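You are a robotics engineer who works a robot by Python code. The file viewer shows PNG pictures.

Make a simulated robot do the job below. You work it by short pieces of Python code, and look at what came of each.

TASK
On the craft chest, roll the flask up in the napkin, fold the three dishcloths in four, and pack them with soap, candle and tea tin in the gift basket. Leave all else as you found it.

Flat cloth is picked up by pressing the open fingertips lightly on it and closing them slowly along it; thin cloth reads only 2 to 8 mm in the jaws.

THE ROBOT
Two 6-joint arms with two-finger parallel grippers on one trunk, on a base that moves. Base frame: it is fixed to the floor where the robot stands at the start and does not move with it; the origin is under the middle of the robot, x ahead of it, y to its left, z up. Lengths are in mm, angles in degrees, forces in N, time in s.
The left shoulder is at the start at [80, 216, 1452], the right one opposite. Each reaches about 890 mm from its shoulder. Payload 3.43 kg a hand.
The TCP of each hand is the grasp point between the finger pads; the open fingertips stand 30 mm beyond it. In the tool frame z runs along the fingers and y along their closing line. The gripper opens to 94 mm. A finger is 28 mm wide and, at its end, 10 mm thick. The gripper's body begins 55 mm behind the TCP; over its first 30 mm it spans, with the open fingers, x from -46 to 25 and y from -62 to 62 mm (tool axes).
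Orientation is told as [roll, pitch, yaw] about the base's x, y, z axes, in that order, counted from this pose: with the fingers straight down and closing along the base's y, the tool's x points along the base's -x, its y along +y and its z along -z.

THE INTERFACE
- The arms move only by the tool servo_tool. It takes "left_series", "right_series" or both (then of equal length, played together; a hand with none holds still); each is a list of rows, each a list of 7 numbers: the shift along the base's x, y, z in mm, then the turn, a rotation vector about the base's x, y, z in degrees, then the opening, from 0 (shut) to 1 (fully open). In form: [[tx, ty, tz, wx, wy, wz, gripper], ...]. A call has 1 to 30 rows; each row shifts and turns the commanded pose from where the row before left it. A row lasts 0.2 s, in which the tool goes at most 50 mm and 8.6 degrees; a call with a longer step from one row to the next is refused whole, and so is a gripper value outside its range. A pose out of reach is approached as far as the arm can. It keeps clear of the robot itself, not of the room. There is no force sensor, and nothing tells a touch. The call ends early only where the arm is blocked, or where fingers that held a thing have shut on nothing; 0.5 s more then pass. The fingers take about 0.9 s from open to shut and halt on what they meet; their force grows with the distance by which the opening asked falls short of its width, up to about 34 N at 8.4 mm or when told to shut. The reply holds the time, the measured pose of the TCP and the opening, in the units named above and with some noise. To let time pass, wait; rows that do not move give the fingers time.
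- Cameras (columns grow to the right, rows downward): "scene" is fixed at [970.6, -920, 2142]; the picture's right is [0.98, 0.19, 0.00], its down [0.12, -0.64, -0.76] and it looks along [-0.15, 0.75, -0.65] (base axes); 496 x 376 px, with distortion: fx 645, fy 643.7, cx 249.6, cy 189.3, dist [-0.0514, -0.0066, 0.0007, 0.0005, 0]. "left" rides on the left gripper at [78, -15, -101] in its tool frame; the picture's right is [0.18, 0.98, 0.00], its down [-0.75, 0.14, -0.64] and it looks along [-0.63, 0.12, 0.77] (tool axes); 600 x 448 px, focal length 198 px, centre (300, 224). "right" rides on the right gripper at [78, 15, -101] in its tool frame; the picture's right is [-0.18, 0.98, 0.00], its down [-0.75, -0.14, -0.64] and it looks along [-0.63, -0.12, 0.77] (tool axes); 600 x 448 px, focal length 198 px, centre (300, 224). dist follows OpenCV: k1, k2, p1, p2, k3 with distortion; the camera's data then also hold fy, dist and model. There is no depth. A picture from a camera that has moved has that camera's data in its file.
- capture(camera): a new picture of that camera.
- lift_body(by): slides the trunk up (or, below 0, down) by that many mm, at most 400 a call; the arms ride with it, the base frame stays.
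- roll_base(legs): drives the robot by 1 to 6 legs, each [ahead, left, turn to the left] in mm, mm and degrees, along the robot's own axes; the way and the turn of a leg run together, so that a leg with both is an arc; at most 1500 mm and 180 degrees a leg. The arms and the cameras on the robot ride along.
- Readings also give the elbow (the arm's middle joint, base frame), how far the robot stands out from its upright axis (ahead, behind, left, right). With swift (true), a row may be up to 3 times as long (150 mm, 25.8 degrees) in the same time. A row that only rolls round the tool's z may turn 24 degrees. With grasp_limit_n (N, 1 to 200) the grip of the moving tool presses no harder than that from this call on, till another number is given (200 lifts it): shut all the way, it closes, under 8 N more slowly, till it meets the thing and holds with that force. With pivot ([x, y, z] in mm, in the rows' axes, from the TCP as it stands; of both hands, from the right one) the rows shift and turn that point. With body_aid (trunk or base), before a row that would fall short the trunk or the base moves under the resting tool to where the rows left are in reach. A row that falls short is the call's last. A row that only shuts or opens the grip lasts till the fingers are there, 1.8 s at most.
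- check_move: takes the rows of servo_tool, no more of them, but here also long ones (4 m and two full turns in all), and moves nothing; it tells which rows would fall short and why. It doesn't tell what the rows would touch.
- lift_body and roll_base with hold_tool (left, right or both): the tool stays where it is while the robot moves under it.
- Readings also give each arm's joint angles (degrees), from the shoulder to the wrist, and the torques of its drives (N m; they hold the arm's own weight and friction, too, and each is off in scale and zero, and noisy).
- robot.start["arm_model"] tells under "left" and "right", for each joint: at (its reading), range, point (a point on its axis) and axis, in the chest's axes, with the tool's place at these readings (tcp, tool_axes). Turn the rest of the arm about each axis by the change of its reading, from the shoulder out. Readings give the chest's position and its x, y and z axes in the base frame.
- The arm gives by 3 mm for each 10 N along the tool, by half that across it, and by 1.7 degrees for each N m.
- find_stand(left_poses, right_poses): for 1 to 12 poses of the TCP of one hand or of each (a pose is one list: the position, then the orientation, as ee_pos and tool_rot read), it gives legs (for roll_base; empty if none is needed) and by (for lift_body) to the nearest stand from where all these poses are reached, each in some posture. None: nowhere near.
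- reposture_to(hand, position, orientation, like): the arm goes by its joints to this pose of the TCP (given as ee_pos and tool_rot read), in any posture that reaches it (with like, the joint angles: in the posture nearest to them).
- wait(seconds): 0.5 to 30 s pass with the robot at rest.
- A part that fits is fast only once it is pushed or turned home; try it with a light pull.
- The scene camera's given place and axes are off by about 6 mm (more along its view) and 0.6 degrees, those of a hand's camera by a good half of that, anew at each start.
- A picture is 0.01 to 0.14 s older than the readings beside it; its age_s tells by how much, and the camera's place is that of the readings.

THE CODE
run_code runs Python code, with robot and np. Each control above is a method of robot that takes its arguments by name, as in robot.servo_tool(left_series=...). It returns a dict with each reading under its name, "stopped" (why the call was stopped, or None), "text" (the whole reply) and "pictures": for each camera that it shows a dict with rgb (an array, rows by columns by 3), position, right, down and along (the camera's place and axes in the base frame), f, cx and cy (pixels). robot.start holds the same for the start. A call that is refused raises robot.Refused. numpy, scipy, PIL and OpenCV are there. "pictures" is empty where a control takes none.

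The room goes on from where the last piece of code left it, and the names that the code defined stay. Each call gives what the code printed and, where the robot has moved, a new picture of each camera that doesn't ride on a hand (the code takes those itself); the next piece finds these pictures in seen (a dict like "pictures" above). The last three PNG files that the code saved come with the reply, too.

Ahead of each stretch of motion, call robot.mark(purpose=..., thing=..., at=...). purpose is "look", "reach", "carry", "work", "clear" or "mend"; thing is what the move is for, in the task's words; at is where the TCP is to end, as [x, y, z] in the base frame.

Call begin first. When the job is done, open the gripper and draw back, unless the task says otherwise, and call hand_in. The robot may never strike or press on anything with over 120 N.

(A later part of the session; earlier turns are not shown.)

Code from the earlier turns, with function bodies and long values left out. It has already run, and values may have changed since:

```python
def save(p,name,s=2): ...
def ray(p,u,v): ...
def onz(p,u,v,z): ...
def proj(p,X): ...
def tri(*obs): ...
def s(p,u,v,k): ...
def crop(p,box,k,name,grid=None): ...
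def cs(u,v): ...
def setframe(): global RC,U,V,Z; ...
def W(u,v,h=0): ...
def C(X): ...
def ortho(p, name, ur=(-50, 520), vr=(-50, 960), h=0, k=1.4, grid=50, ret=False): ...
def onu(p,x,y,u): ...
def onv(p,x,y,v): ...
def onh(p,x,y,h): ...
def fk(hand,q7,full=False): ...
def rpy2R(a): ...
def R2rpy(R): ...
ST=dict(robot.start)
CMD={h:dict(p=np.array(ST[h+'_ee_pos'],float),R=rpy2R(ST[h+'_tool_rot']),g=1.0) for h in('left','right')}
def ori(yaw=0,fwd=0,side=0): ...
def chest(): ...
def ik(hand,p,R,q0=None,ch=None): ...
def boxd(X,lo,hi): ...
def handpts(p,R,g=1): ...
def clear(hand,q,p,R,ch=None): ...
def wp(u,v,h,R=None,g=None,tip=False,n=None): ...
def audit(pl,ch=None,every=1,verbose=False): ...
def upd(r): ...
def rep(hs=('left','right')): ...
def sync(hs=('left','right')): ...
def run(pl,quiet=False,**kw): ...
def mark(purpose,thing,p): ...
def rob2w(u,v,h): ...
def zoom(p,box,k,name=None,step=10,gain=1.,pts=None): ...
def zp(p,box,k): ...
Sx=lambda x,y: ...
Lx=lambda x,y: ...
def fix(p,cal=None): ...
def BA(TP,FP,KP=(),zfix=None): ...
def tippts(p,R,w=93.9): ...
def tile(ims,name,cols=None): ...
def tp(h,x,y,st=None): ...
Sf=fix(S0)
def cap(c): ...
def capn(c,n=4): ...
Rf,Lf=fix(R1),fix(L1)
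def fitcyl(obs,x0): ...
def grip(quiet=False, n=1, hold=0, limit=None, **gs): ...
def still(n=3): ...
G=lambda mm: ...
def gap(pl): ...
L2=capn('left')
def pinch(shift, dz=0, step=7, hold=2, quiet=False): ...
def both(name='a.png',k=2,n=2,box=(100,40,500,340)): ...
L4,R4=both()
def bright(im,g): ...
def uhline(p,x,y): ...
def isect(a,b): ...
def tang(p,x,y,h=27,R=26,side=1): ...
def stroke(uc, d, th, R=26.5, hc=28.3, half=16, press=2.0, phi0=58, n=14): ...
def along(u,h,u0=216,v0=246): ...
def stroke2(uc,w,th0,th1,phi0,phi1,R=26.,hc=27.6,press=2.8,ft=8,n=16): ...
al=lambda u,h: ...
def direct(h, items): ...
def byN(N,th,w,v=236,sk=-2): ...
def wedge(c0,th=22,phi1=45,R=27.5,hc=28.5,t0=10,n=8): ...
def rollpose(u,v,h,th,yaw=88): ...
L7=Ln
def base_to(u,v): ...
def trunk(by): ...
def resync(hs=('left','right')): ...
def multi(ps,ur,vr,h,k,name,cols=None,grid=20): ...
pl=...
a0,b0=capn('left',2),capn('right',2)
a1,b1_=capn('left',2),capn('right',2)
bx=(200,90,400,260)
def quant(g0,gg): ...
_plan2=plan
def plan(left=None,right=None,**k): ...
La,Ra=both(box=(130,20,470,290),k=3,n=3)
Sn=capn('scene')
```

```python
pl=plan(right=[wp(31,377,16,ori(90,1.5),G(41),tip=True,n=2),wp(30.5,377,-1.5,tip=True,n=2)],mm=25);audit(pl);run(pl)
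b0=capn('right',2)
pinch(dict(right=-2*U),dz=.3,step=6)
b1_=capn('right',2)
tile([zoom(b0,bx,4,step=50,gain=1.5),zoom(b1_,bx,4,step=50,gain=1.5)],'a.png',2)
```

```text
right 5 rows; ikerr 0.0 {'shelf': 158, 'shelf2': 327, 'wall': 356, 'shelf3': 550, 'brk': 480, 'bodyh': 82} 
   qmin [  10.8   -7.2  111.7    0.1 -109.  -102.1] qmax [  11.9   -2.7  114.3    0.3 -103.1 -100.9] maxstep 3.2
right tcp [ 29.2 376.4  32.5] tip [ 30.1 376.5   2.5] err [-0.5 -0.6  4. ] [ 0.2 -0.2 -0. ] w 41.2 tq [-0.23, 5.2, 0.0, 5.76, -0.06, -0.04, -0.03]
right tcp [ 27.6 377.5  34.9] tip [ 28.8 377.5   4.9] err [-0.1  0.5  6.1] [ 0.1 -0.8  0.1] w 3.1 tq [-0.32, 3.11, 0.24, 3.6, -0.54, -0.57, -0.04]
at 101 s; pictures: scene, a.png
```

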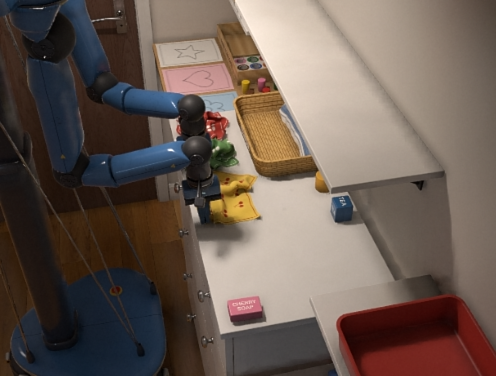

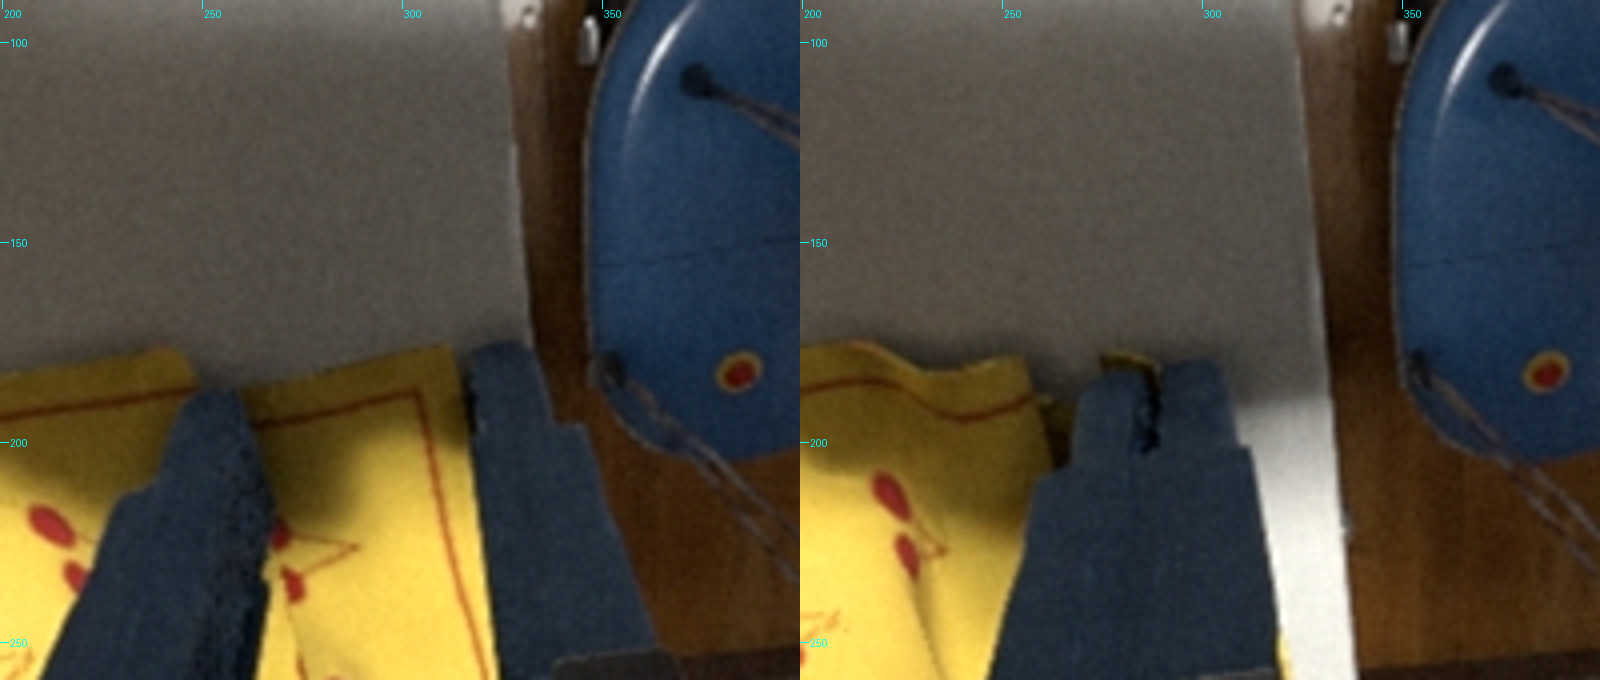

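```python
def pair(pts,d=197,n=None,g=None,**k):
    L_=[wp(u,v+d/2,h,ori(-90,t),g,tip=True,n=n) for u,v,h,t in pts];R__=[wp(u,v-d/2,h,ori(90,t),g,tip=True,n=n) for u,v,h,t in pts]
    return plan(left=L_,right=R__,**k)
pl=pair([(38,470,40,7),(62,425,135,30),(105,370,222,48)],mm=32);audit(pl)
mark('work','yellow dishcloth',pl['right']['p'][-1]);run(pl)
La,Ra=both(box=(0,0,600,448),k=1,n=2)
Sn=capn('scene');zoom(Sn,(150,80,330,280),5,'b.png')
```

```text
left 10 rows; ikerr 0.0 {'shelf': 131, 'shelf2': 480, 'wall': 323, 'shelf3': 335, 'brk': 326, 'bodyh': 96} 
   qmin [ -62.4   10.1   93.2  -41.5 -104.4  -46.2] qmax [-43.9  21.5 107.7  -1.7 -95.6 -42.2] maxstep 5.8
right 10 rows; ikerr 0.0 {'shelf': 131, 'shelf2': 263, 'wall': 323, 'shelf3': 552, 'brk': 484, 'bodyh': 95} 
   qmin [  11.4  -11.3  114.8    0.7 -104.9 -117. ] qmax [  38.1   -4.5  138.    27.5  -91.7 -101.4] maxstep 5.2
left tcp [ 45.1 524.6 159.6] tip [ 59.8 524.5 133.4] err [-37.6  56.1 -82.5] [-0.1 18.7 -0.1] w 2.8 tq [-0.32, 11.05, -0.49, 7.41, -0.37, 0.41, 0.07]
right tcp [ 46.6 324.6 164.6] tip [ 61.8 324.6 138.8] err [-36.1  53.1 -77.5] [-0.  17.4  0.2] w 1.9 tq [-0.15, 4.91, 0.26, 6.84, 0.17, 0.49, -0.09]
at 103 s; pictures: scene, a.png, b.png
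```

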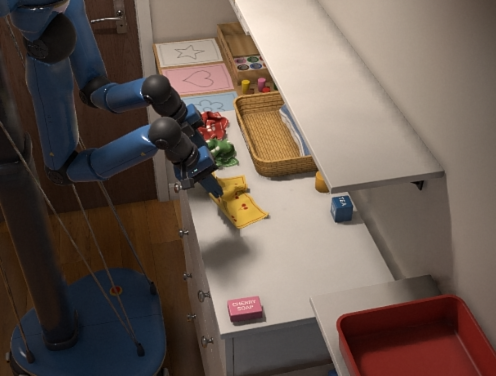

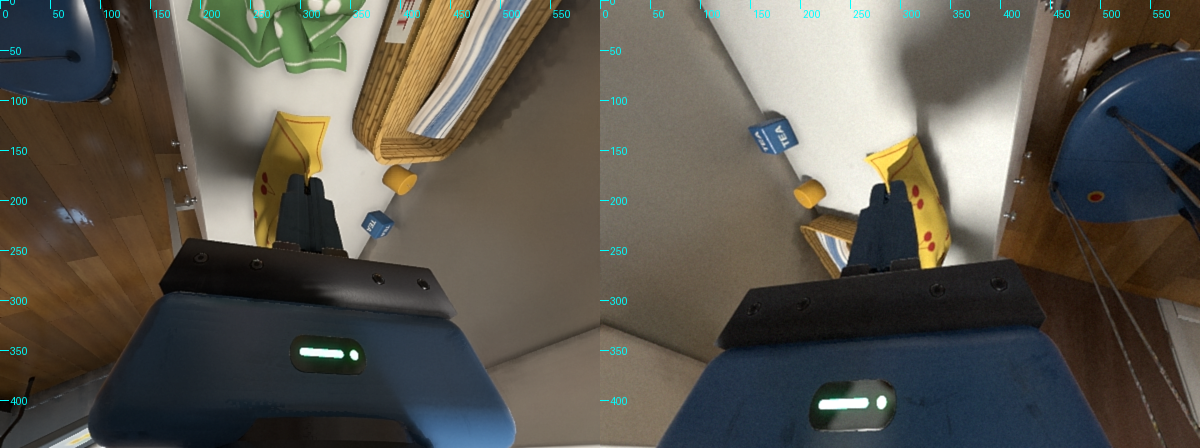

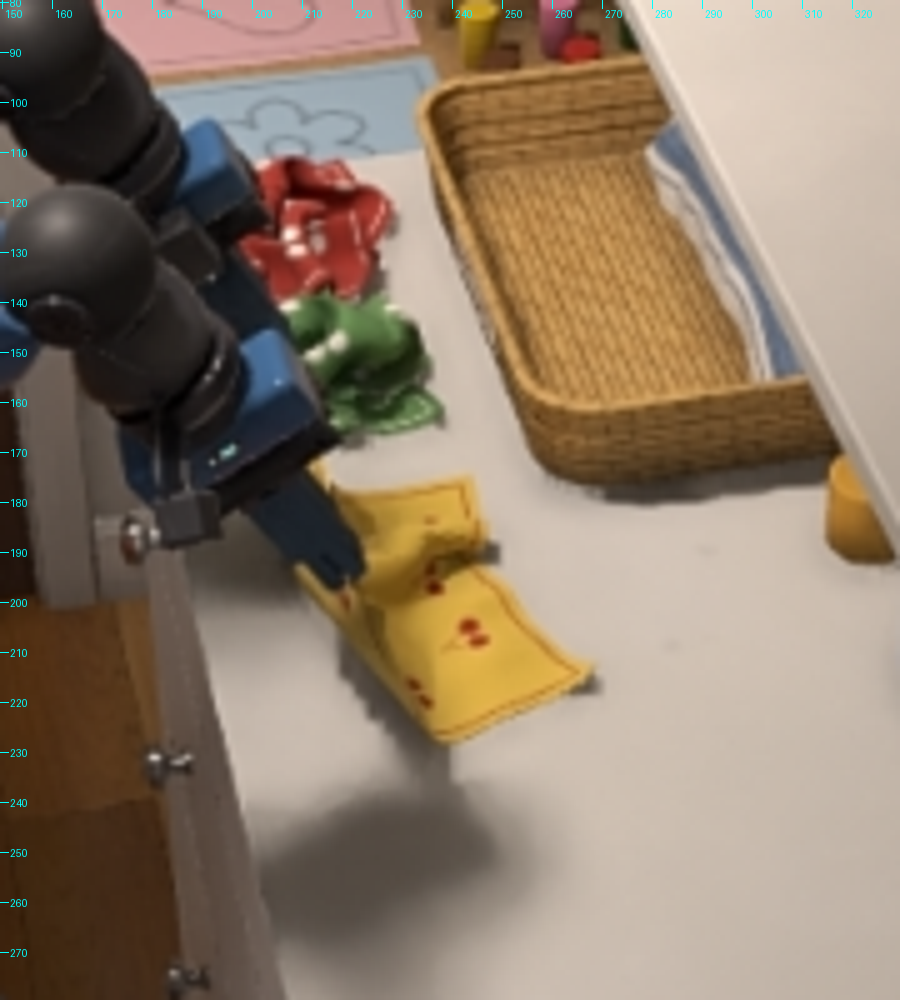

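```python
print(ST['left_joint angles'],ST['right_joint angles'],ST['left_elbow'],C(ST['left_elbow']),C(ST['right_elbow']))
print([ (C(pl['left']['p'][i]),C(pl['right']['p'][i])) for i in(4,5,6)])
sync()
_run=run
def run(pl,quiet=False,**kw):
    global LAST
    r=_run(pl,quiet,**kw);LAST=r['text']
    bad=[h for h in pl if np.linalg.norm(np.array(ST[h+'_ee_pos'])-CMD[h]['p'])>14]
    if bad:
        print('FELL SHORT',r['text'][:900]);sync(pl.keys());raise RuntimeError('short')
    return r
def chk(pl):
    t=robot.check_move(**{h+'_series':d['rows'][:30].round(4).tolist() for h,d in pl.items()})['text'];print(t);return t.startswith('every row')
pl=pair([(105,370,222,48)],d=199,mm=32);audit(pl);chk(pl)
```

```text
[-57.0, 12.6, 0.0, 108.2, -24.9, -102.5, -42.2] [26.7, -11.5, 0.0, 136.2, 13.5, -96.7, -112.1] [222.0, 569.0, 1157.0] [-213.3  770.7  207.6] [-310.   452.3  191.6]
[(array([ 42.8, 535.4, 141.1]), array([ 43.4, 338.4, 141.1])), (array([ 47.6, 521.9, 163.7]), array([ 47.6, 324.9, 163.7])), (array([ 54.6, 508.1, 186.3]), array([ 54.6, 311.1, 186.3]))]
left 5 rows; ikerr 0.0 {'shelf': 131, 'shelf2': 481, 'wall': 323, 'shelf3': 395, 'brk': 363, 'bodyh': 160} 
   qmin [ -62.4   13.6  103.5  -41.5 -101.9  -42.8] qmax [-57.8  21.2 107.9 -27.  -95.7 -42.3] maxstep 4.2
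right 5 rows; ikerr 0.0 {'shelf': 131, 'shelf2': 262, 'wall': 323, 'shelf3': 607, 'brk': 525, 'bodyh': 139} 
   qmin [  28.3  -10.8  136.6   15.1  -96.2 -117. ] qmax [  38.2   -4.5  137.7   27.5  -91.8 -113. ] maxstep 3.6
left hand would fall short: row 1, 2, 3, 4, 5 (row 1: the arm would meet the robot's body; short by 8.0 mm and 1.0 degrees; no clear posture reaches the last pose from here; it does with the base -100.0 mm ahead and 0.0 to the left; it does with the tool turned by [-11.0, 7.0, -8.0] degrees about the base axes; with body_aid the robot looks for a place from which the rows are in reach)
at 103 s; pictures: scene
```

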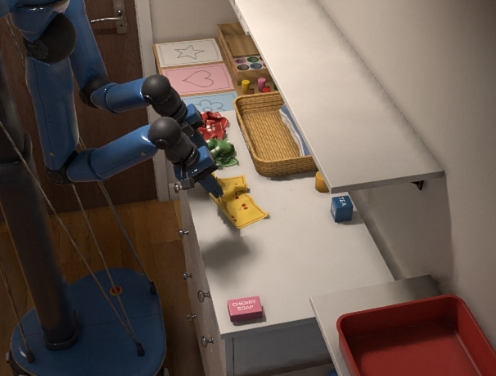

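```python
mark('carry','yellow dishcloth',CMD['right']['p']-150*V-25*U)
base_to(-382,502)
pl=pair([(70,300,185,40),(115,330,222,47)],d=199,mm=30);audit(pl)
if chk(pl):
    mark('work','yellow dishcloth',pl['right']['p'][-1]);run(pl)
    La,Ra=both(box=(100,0,500,300),k=2,n=2)
    Sn=capn('scene');zoom(Sn,(160,100,340,300),5,'b.png')
```

```text
None [-380.7  508.6 -949.4] [176.4, 261.4, 23.8]
left tcp [ 21.5 379.  159.1] tip [ 36.3 379.1 133. ] err [0. 0. 0.] [0. 0. 0.] w 2.8 tq [0.0, 11.8, -0.47, 7.0, -0.41, 0.39, 0.04]
right tcp [ 23.1 179.5 164.1] tip [ 38.4 179.6 138.3] err [0. 0. 0.] [0. 0. 0.] w 1.9 tq [0.5, 5.74, 0.03, 7.17, 0.17, 0.51, -0.16]
left 6 rows; ikerr 0.0 {'shelf': 125, 'shelf2': 405, 'wall': 312, 'shelf3': 461, 'brk': 404, 'bodyh': 157} 
   qmin [ -57.    12.   109.5  -34.2 -102.3  -53.7] qmax [-50.   12.6 117.8 -26.7 -94.5 -43.3] maxstep 3.1
right 6 rows; ikerr 0.0 {'shelf': 125, 'shelf2': 215, 'wall': 312, 'shelf3': 685, 'brk': 592, 'bodyh': 139} 
   qmin [  13.5  -11.4  137.3    9.9  -96.  -111.1] qmax [ 26.   -6.4 140.9  14.2 -87.7 -99.9] maxstep 3.5
every row is in reach
left tcp [ 93.5 431.1 242.3] tip [115.4 431.1 221.8] err [ 0.5  1.6 -0.2] [-0.   0.1  0.1] w 2.8 tq [0.27, 11.68, -0.5, 6.81, -0.4, 0.85, 0.03]
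right tcp [ 93.7 232.  243.3] tip [115.7 231.9 222.8] err [0.7 1.5 0.8] [-0.2  0.  -0.1] w 1.9 tq [-0.44, 7.33, 0.13, 7.22, 0.0, 0.81, 0.0]
at 109 s; pictures: scene, a.png, b.png
```

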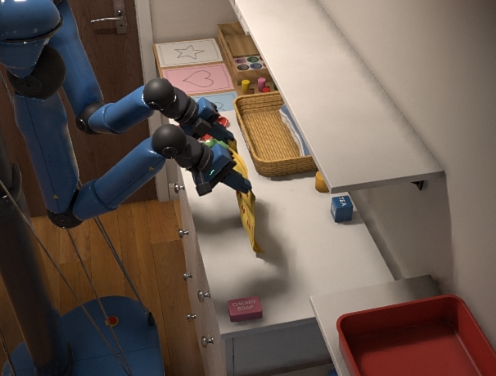

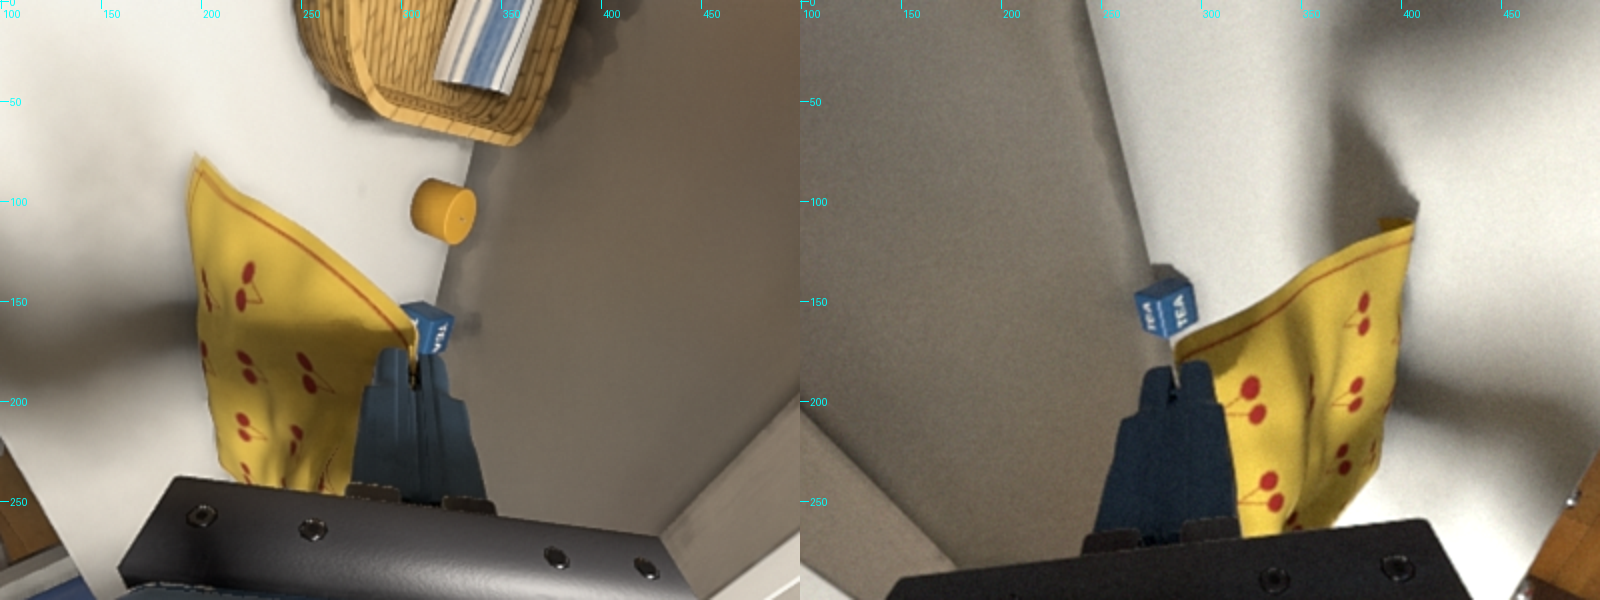

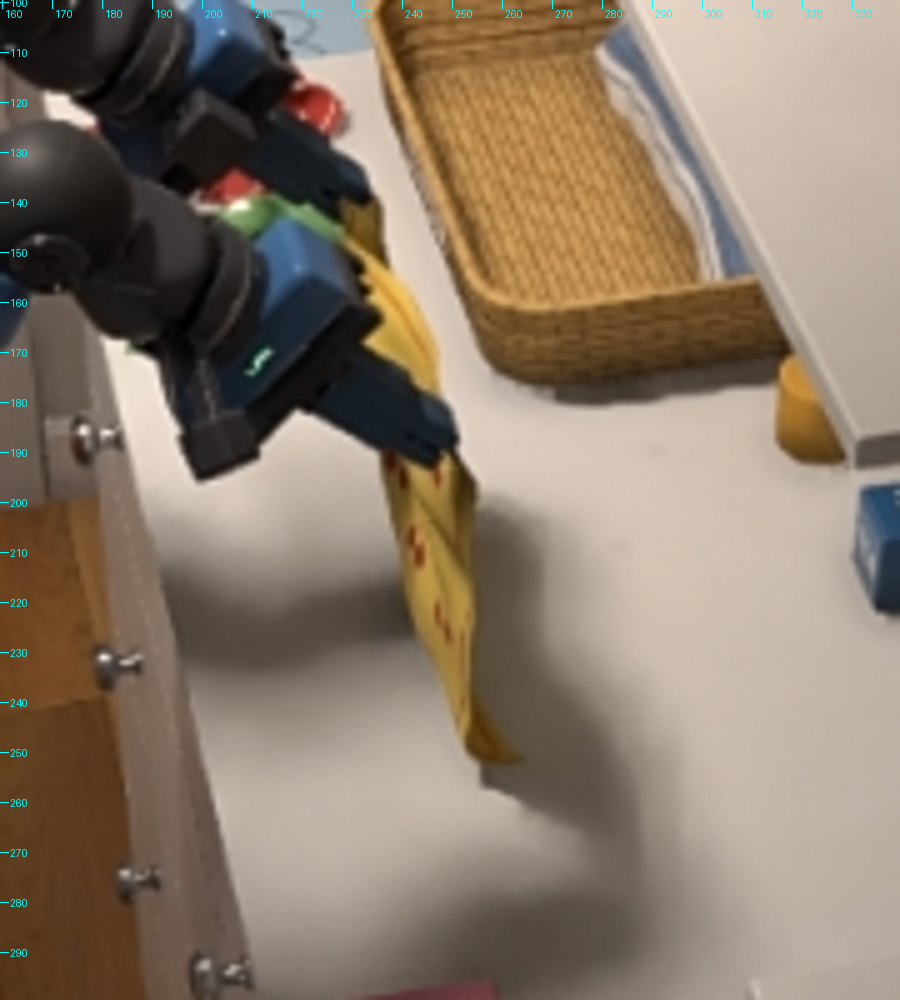

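```python
zs=zp(Sn,(160,100,340,300),5)
def ctri(*o):
    X,e=tri(*o);return C(X),e
print('tip R',ctri(zs(521,762),(Ra,389,109.5)),'bend',ctri(zs(468,750),(Ra,406,112)))
print('left corner',onu(La,198,77,120),onv(La,198,77,445),onh(La,198,77,2))
tile([zoom(La,(170,50,330,260),4),zoom(Ra,(280,70,440,280),4,gain=1.3)],'a.png')
```

```text
tip R (array([158.8, 226.3,   4.6]), [1.7, 1.7]) bend (array([130.1, 225.7,  19.5]), [0.7, 0.7])
left corner [120.  475.5  62.4] [ 221.3  445.  -153.4] [148.3 467.    2. ]
at 109 s; pictures: a.png
```

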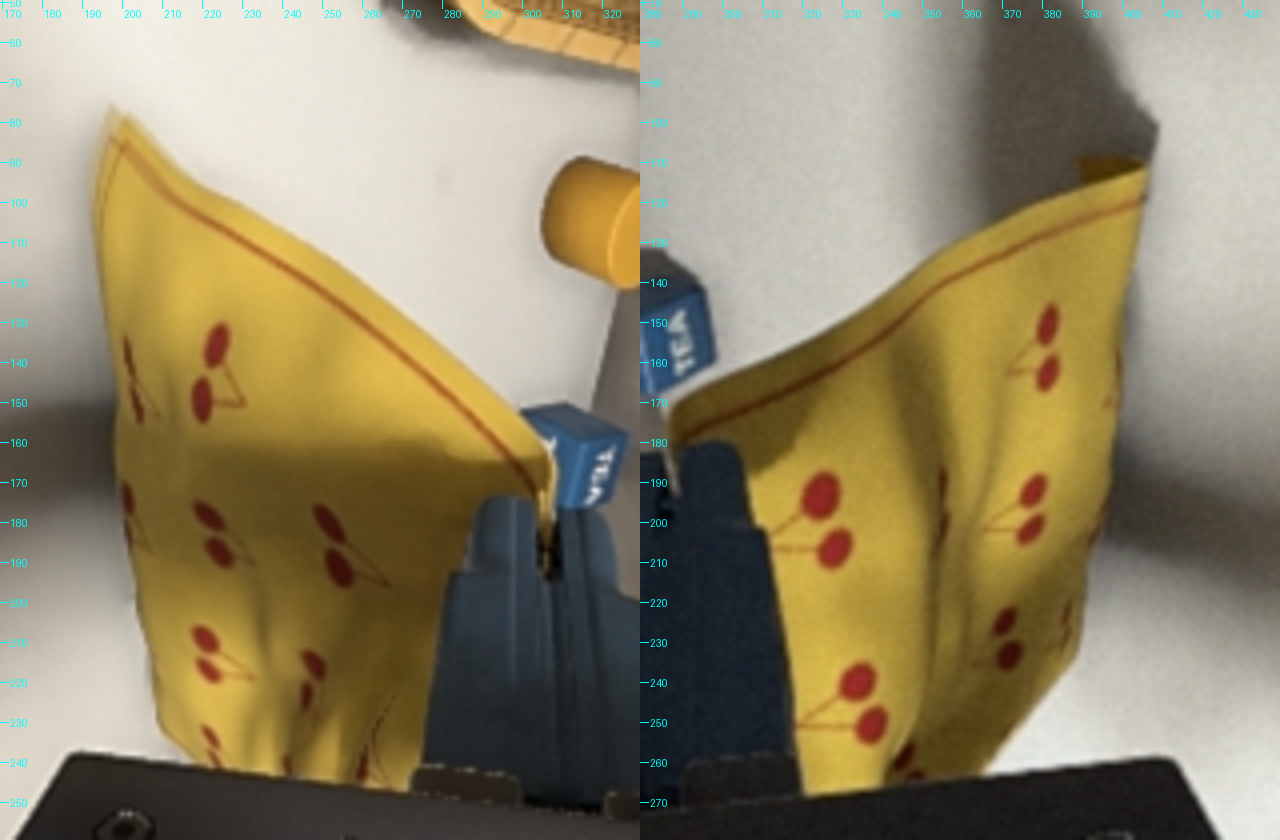

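```python
def pair2(pts,d=198,n=None,g=None,**k):
    # pts: (u,v,h,tilt,du_left,dh_left)
    L_=[wp(u+a,v+d/2,h+b,ori(-90,t),g,tip=True,n=n) for u,v,h,t,a,b in pts];R__=[wp(u,v-d/2,h,ori(90,t),g,tip=True,n=n) for u,v,h,t,a,b in pts]
    return plan(left=L_,right=R__,**k)
pl=pair2([(108,330,256,50,0,-14)],mm=20,n=3);audit(pl)
assert chk(pl);run(pl)
La,Ra=capn('left',1),capn('right',1);Sn=capn('scene',1)
tile([zoom(La,(170,50,330,260),4),zoom(Ra,(280,70,440,280),4,gain=1.3),zoom(Sn,(200,120,300,280),5)],'a.png')
```

```text
left 4 rows; ikerr 0.0 {'shelf': 114, 'shelf2': 440, 'wall': 314, 'shelf3': 462, 'brk': 405, 'bodyh': 157} 
   qmin [-52.2  12.1 118.  -37.5 -94.9 -54. ] qmax [-50.6  12.3 120.2 -35.  -94.6 -53.6] maxstep 1.0
right 4 rows; ikerr 0.0 {'shelf': 105, 'shelf2': 225, 'wall': 314, 'shelf3': 685, 'brk': 592, 'bodyh': 139} 
   qmin [  14.2   -6.3  141.    10.5  -90.5 -100.1] qmax [ 14.8  -5.4 145.   11.4 -88.1 -99.6] maxstep 1.6
every row is in reach
left tcp [ 86.  430.3 261.5] tip [108.9 430.4 242.2] err [0.9 1.3 0.2] [0.2 0.1 0.1] w 2.8 tq [0.48, 11.37, -0.41, 7.0, -0.34, 0.74, -0.04]
right tcp [ 85.2 232.  276. ] tip [108.1 231.9 256.6] err [0.2 1.  0.7] [ 0.   0.3 -0.1] w 1.9 tq [-0.33, 7.12, 0.07, 5.88, 0.17, 0.95, -0.12]
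at 111 s; pictures: scene, a.png
```

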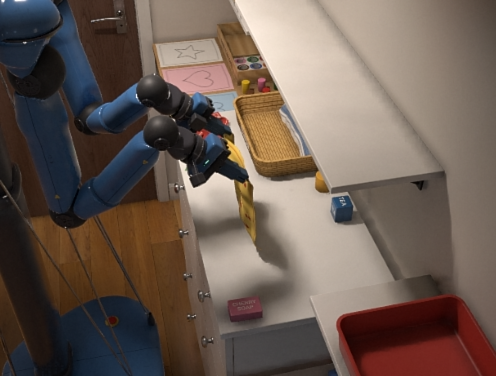

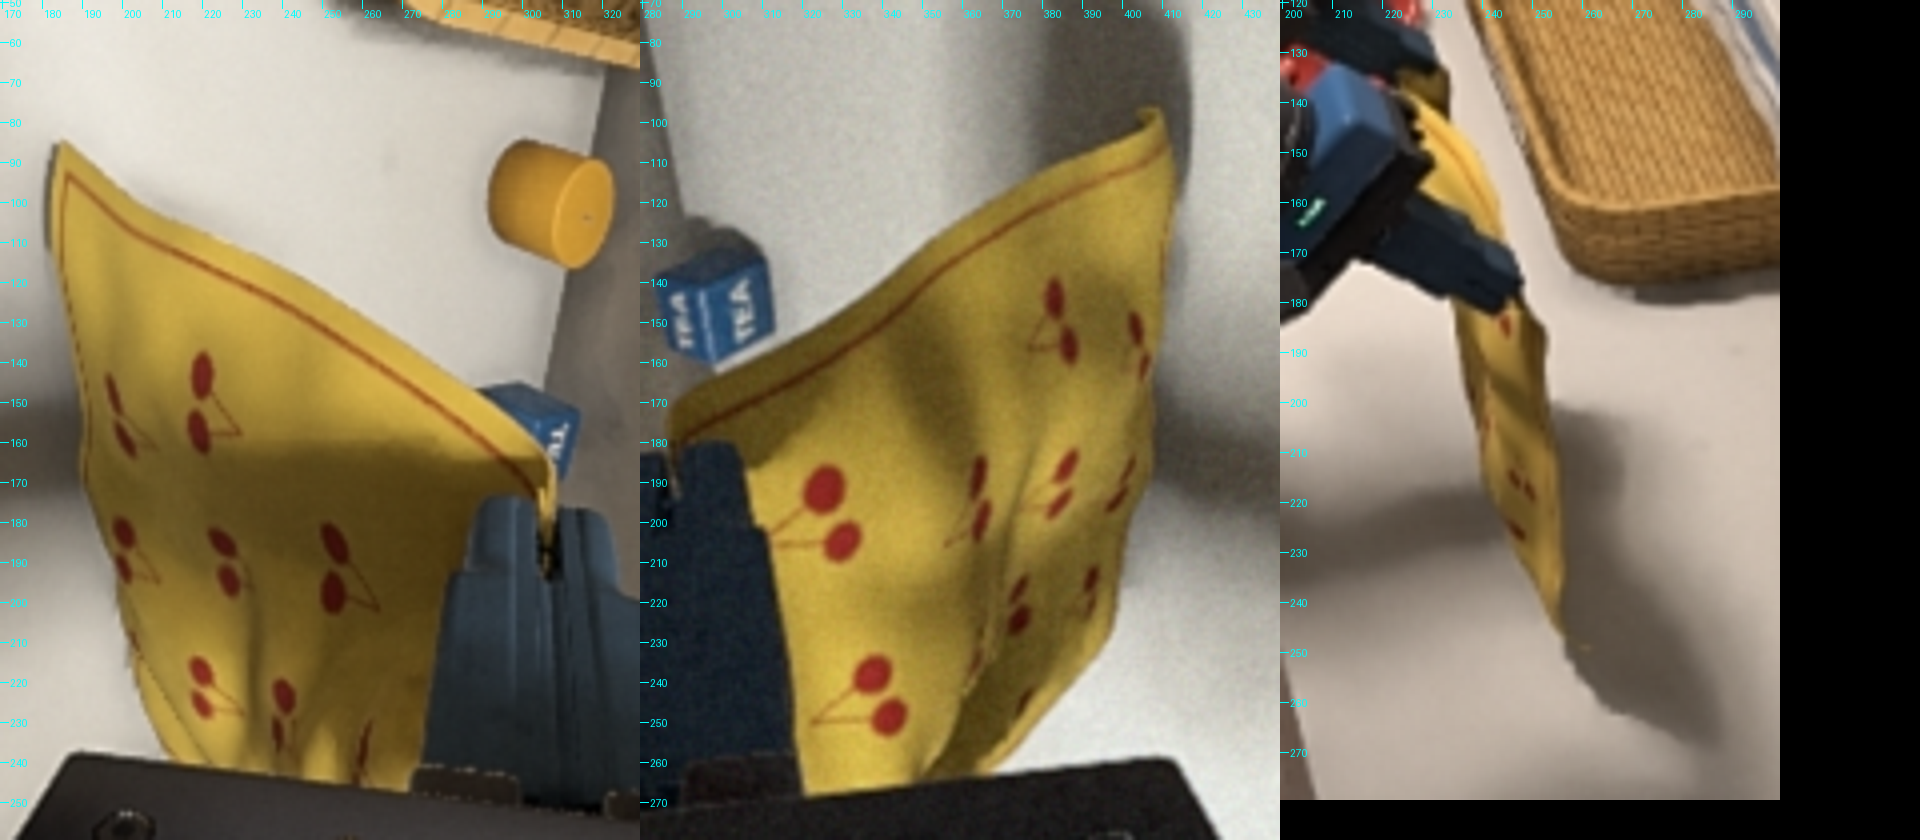

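```python
print(ctri((Sn,256,247),(Ra,408,97)),onh(Sn,256,247,2),onh(Ra,408,97,2),onh(La,184,85,2),onu(La,184,85,118))
print(ctri((La,200,186),(Ra,394,218)),ctri((La,226,189),(Ra,374,220)))
print([onh(La,*q,2) for q in[(186,140),(190,190),(200,225)]],[onh(Ra,*q,2) for q in[(412,130),(408,180),(397,226)]])
```

```text
(array([136.2, 212.3,  42.7]), [3.2, 3.2]) [142.7 249.    2. ] [159.8 222.1   2. ] [145.1 454.1   2. ] [118.  464.2  59.8]
(array([107.8, 359.7,  89.9]), [3.5, 3.5]) (array([129.1, 359.4, 111.7]), [1.7, 1.7])
[array([135.3, 384.9,   2. ]), array([127., 301.,   2.]), array([133. , 216.8,   2. ])] [array([146.8, 265.2,   2. ]), array([139.5, 346.9,   2. ]), array([144.9, 456.1,   2. ])]
at 111 s; pictures: none, as the robot has not moved
```

```python
pl=pair2([(150,330,235,46,0,-14),(200,330,188,39,0,-14),(270,330,100,27,-2,-12)],mm=24);audit(pl)
assert chk(pl);run(pl)
La,Ra=both(box=(100,0,500,300),k=2,n=2);Sn=capn('scene')
multi([La,Ra,Sn],(90,330),(180,500),2,2.5,'o.png',2)
```

```text
left 11 rows; ikerr 0.0 {'shelf': 44, 'shelf2': 425, 'wall': 147, 'shelf3': 411, 'brk': 308, 'bodyh': 136} 
   qmin [-50.6  13.   68.7 -35.9 -94.4 -57.5] qmax [-32.4  32.9 118.5 -14.4 -78.7 -54.5] maxstep 7.0
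right 11 rows; ikerr 0.0 {'shelf': 34, 'shelf2': 176, 'wall': 145, 'shelf3': 663, 'brk': 544, 'bodyh': 140} 
   qmin [  7.3  -3.6  91.7   3.4 -91.6 -99.2] qmax [ 14.   20.1 142.9  10.6 -85.  -97. ] maxstep 6.4
every row is in reach
left tcp [254.6 431.1 115.8] tip [268.3 431.1  89.1] err [0.2 2.1 1.1] [-0.1 -0.1  0.3] w 2.8 tq [-0.25, 17.49, -0.51, 8.02, -0.19, 0.54, 0.02]
right tcp [256.6 232.2 127.7] tip [270.2 232.2 101. ] err [0.2 1.2 1. ] [-0.1  0.  -0. ] w 1.9 tq [0.39, 15.44, 0.32, 7.74, -0.11, 0.35, -0.01]
[array([194., 509., 200.]), array([196., 155., 205.]), array([-135., -894., 1194.])]
at 115 s; pictures: scene, a.png, o.png
```

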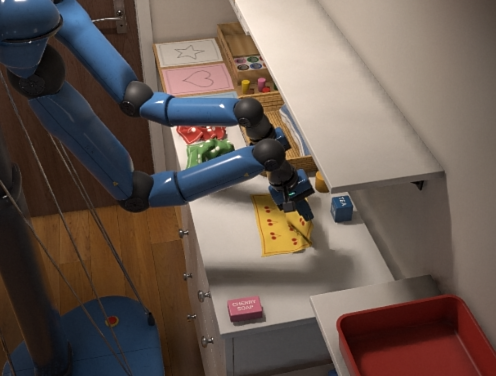

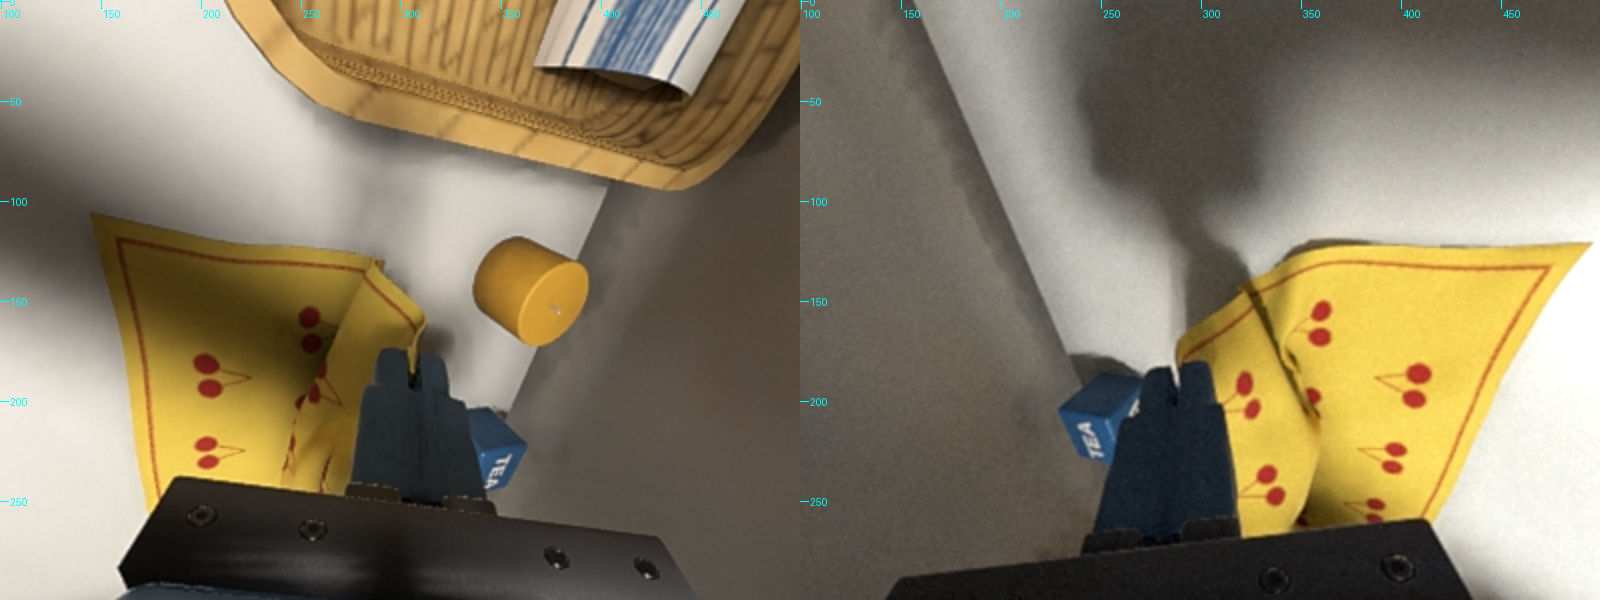

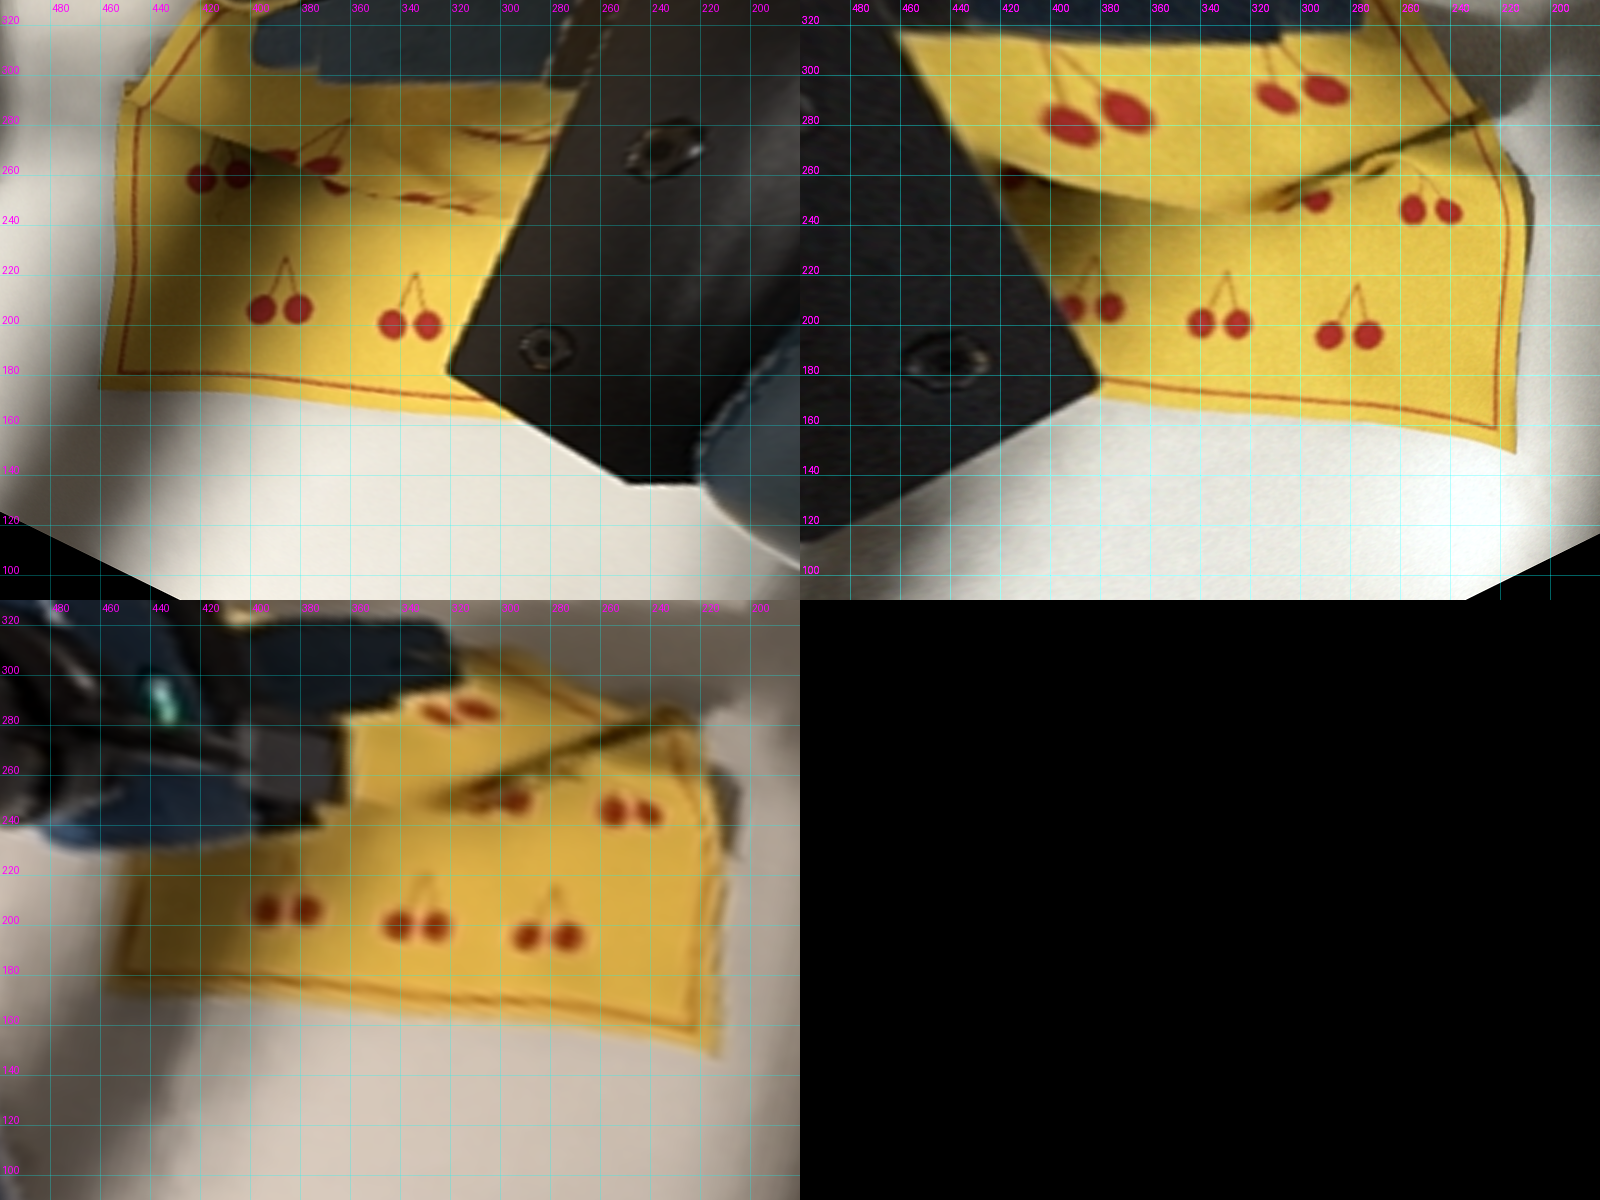

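```python
pl=plan(left=[wp(245,435,72,ori(-93,29),tip=True),wp(218,439,40,ori(-95,33),tip=True),wp(201,441,12,ori(-96,35),tip=True)],
        right=[wp(228,229,78,ori(87,29),tip=True),wp(187,229,40,ori(85,33),tip=True),wp(162,229,12,ori(84,35),tip=True)],mm=16);audit(pl)
assert chk(pl);mark('work','yellow dishcloth',pl['right']['p'][-1]);run(pl)
La,Ra=both(box=(150,50,450,280),k=3,n=2);Sn=capn('scene')
multi([La,Ra,Sn],(110,330),(180,500),4,2.5,'o.png',2)
```

```text
left 11 rows; ikerr 0.0 {'shelf': 49, 'shelf2': 426, 'wall': 151, 'shelf3': 409, 'brk': 309, 'bodyh': 44} 
   qmin [-37.5  17.3  69.5 -22.4 -78.6 -59.1] qmax [-32.6  32.2  77.5 -14.6 -66.8 -54.5] maxstep 1.9
right 11 rows; ikerr 0.0 {'shelf': 42, 'shelf2': 172, 'wall': 152, 'shelf3': 664, 'brk': 546, 'bodyh': 45} 
   qmin [  7.5  -3.5  92.9   3.5 -84.7 -96.7] qmax [ 10.7  18.8 103.    6.9 -65.  -95. ] maxstep 2.7
every row is in reach
left tcp [184.7 441.8  36.9] tip [201.8 441.7  12.3] err [0.9 0.8 0.3] [-0.1  0.1  0.1] w 2.8 tq [1.75, 12.26, -0.51, 7.44, -0.9, 0.2, 0.05]
right tcp [145.1 231.4  37.6] tip [162.3 231.4  13. ] err [0.3 2.4 1. ] [-0.   0.1  0.3] w 1.9 tq [2.96, 8.12, -0.06, 7.92, -0.71, 0.5, -0.08]
[array([120., 522., 116.]), array([ 68., 156., 101.]), array([-135., -894., 1194.])]
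at 118 s; pictures: scene, a.png, o.png
```

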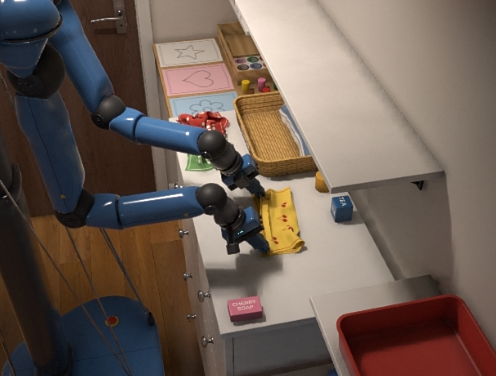

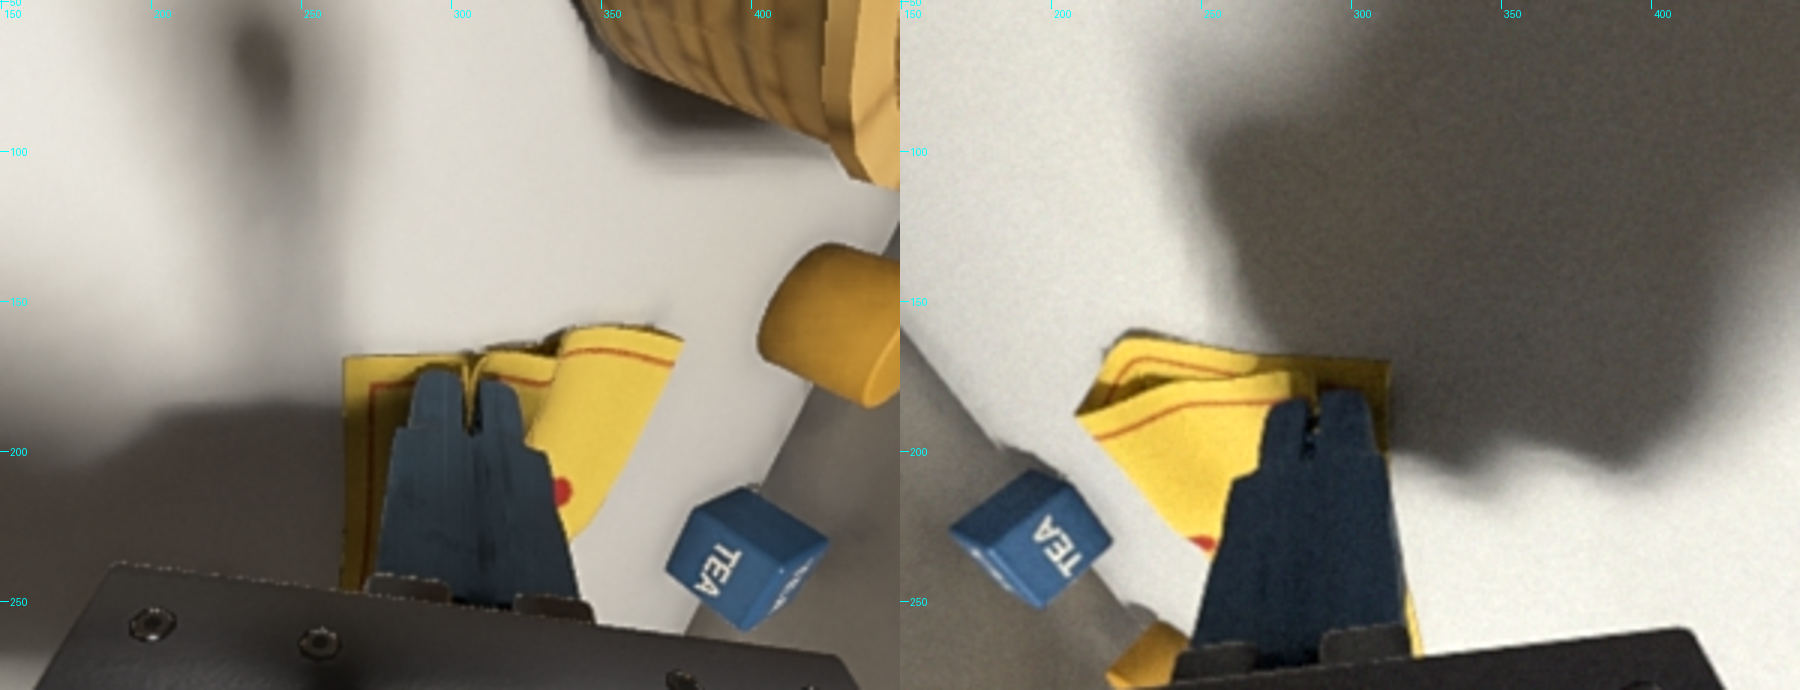

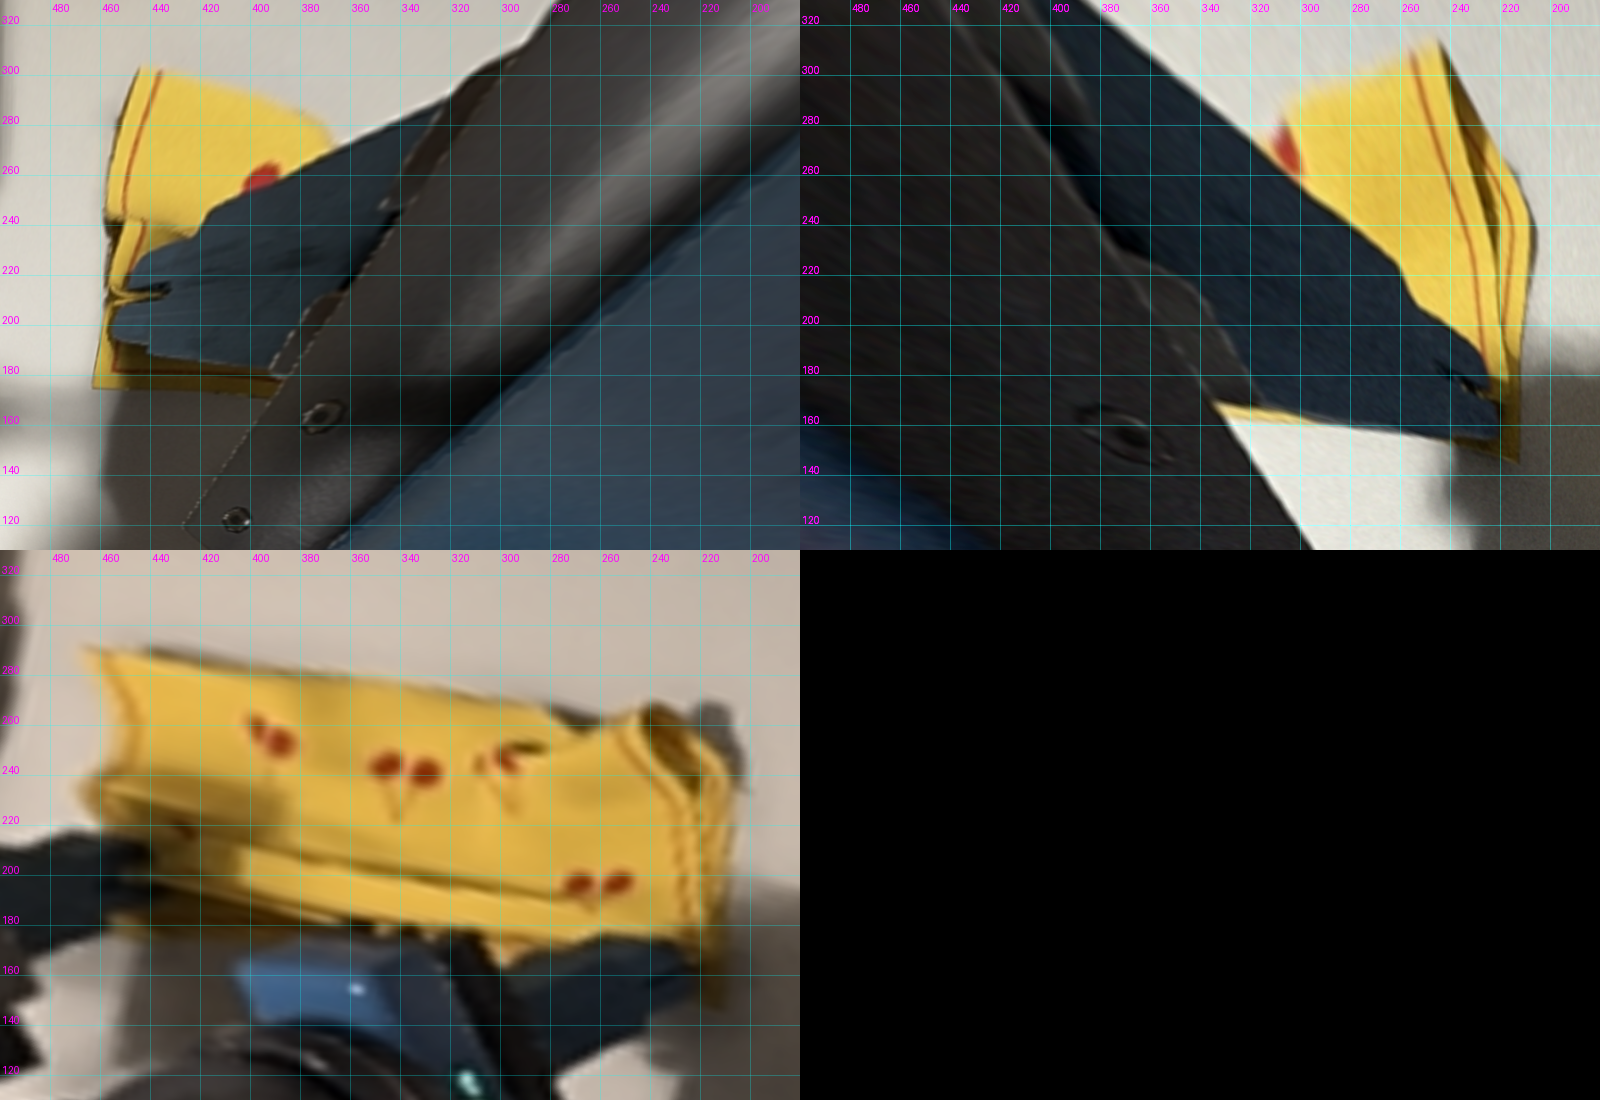

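```python
pl=plan(left=[wp(200,438,13,None,0,tip=True,n=1),wp(202,438,17,None,G(24),tip=True,n=1),wp(202,438,18,None,G(24),tip=True,n=2),wp(165,442,18,tip=True,n=3),wp(145,450,45,ori(-93,30),tip=True,n=2)],
        right=[wp(162,230,12,None,0,tip=True,n=1),wp(164,230,16,None,G(24),tip=True,n=1),wp(164,230,17,None,G(24),tip=True,n=2),wp(130,232,17,tip=True,n=3),wp(112,228,45,ori(87,30),tip=True,n=2)],mm=20,ease=False)
for h in pl:
    pl[h]['g'][1:]=G(24);pl[h]['g'][0]=0;pl[h]['rows'][:,6]=pl[h]['g']
audit(pl);assert chk(pl);mark('clear','yellow dishcloth',pl['right']['p'][-1]);run(pl)
La,Ra=both(box=(150,50,450,280),k=3,n=2);Sn=capn('scene')
multi([La,Ra,Sn],(110,330),(180,500),4,2.5,'o.png',2)
```

```text
left 9 rows; ikerr 0.0 {'shelf': 172, 'shelf2': 431, 'wall': 216, 'shelf3': 419, 'brk': 355, 'bodyh': 45} 
   qmin [-40.3  11.7  76.8 -23.2 -80.9 -54.6] qmax [-37.7  17.7  92.6 -18.9 -67.1 -53. ] maxstep 5.8
right 9 rows; ikerr 0.0 {'shelf': 201, 'shelf2': 184, 'wall': 254, 'shelf3': 683, 'brk': 592, 'bodyh': 45} 
   qmin [ 10.5  -8.5 102.9   6.2 -77.9 -99. ] qmax [ 12.1  -3.2 115.    7.2 -64.9 -95.5] maxstep 6.9
every row is in reach
left tcp [130.3 451.9  71.2] tip [145.2 451.8  45.1] err [0.3 1.9 0.2] [-0.3  0.3  0.1] w 23.9 tq [0.34, 12.25, -0.56, 7.45, -0.27, 0.54, 0.0]
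right tcp [ 96.6 229.3  71.6] tip [111.6 229.3  45.6] err [-0.4  1.3  0.6] [-0.  -0.   0.1] w 23.9 tq [-0.3, 7.9, 0.06, 7.07, -0.1, 0.58, -0.04]
[array([ 70., 532., 154.]), array([ 28., 153., 143.]), array([-135., -894., 1194.])]
at 120 s; pictures: scene, a.png, o.png
```

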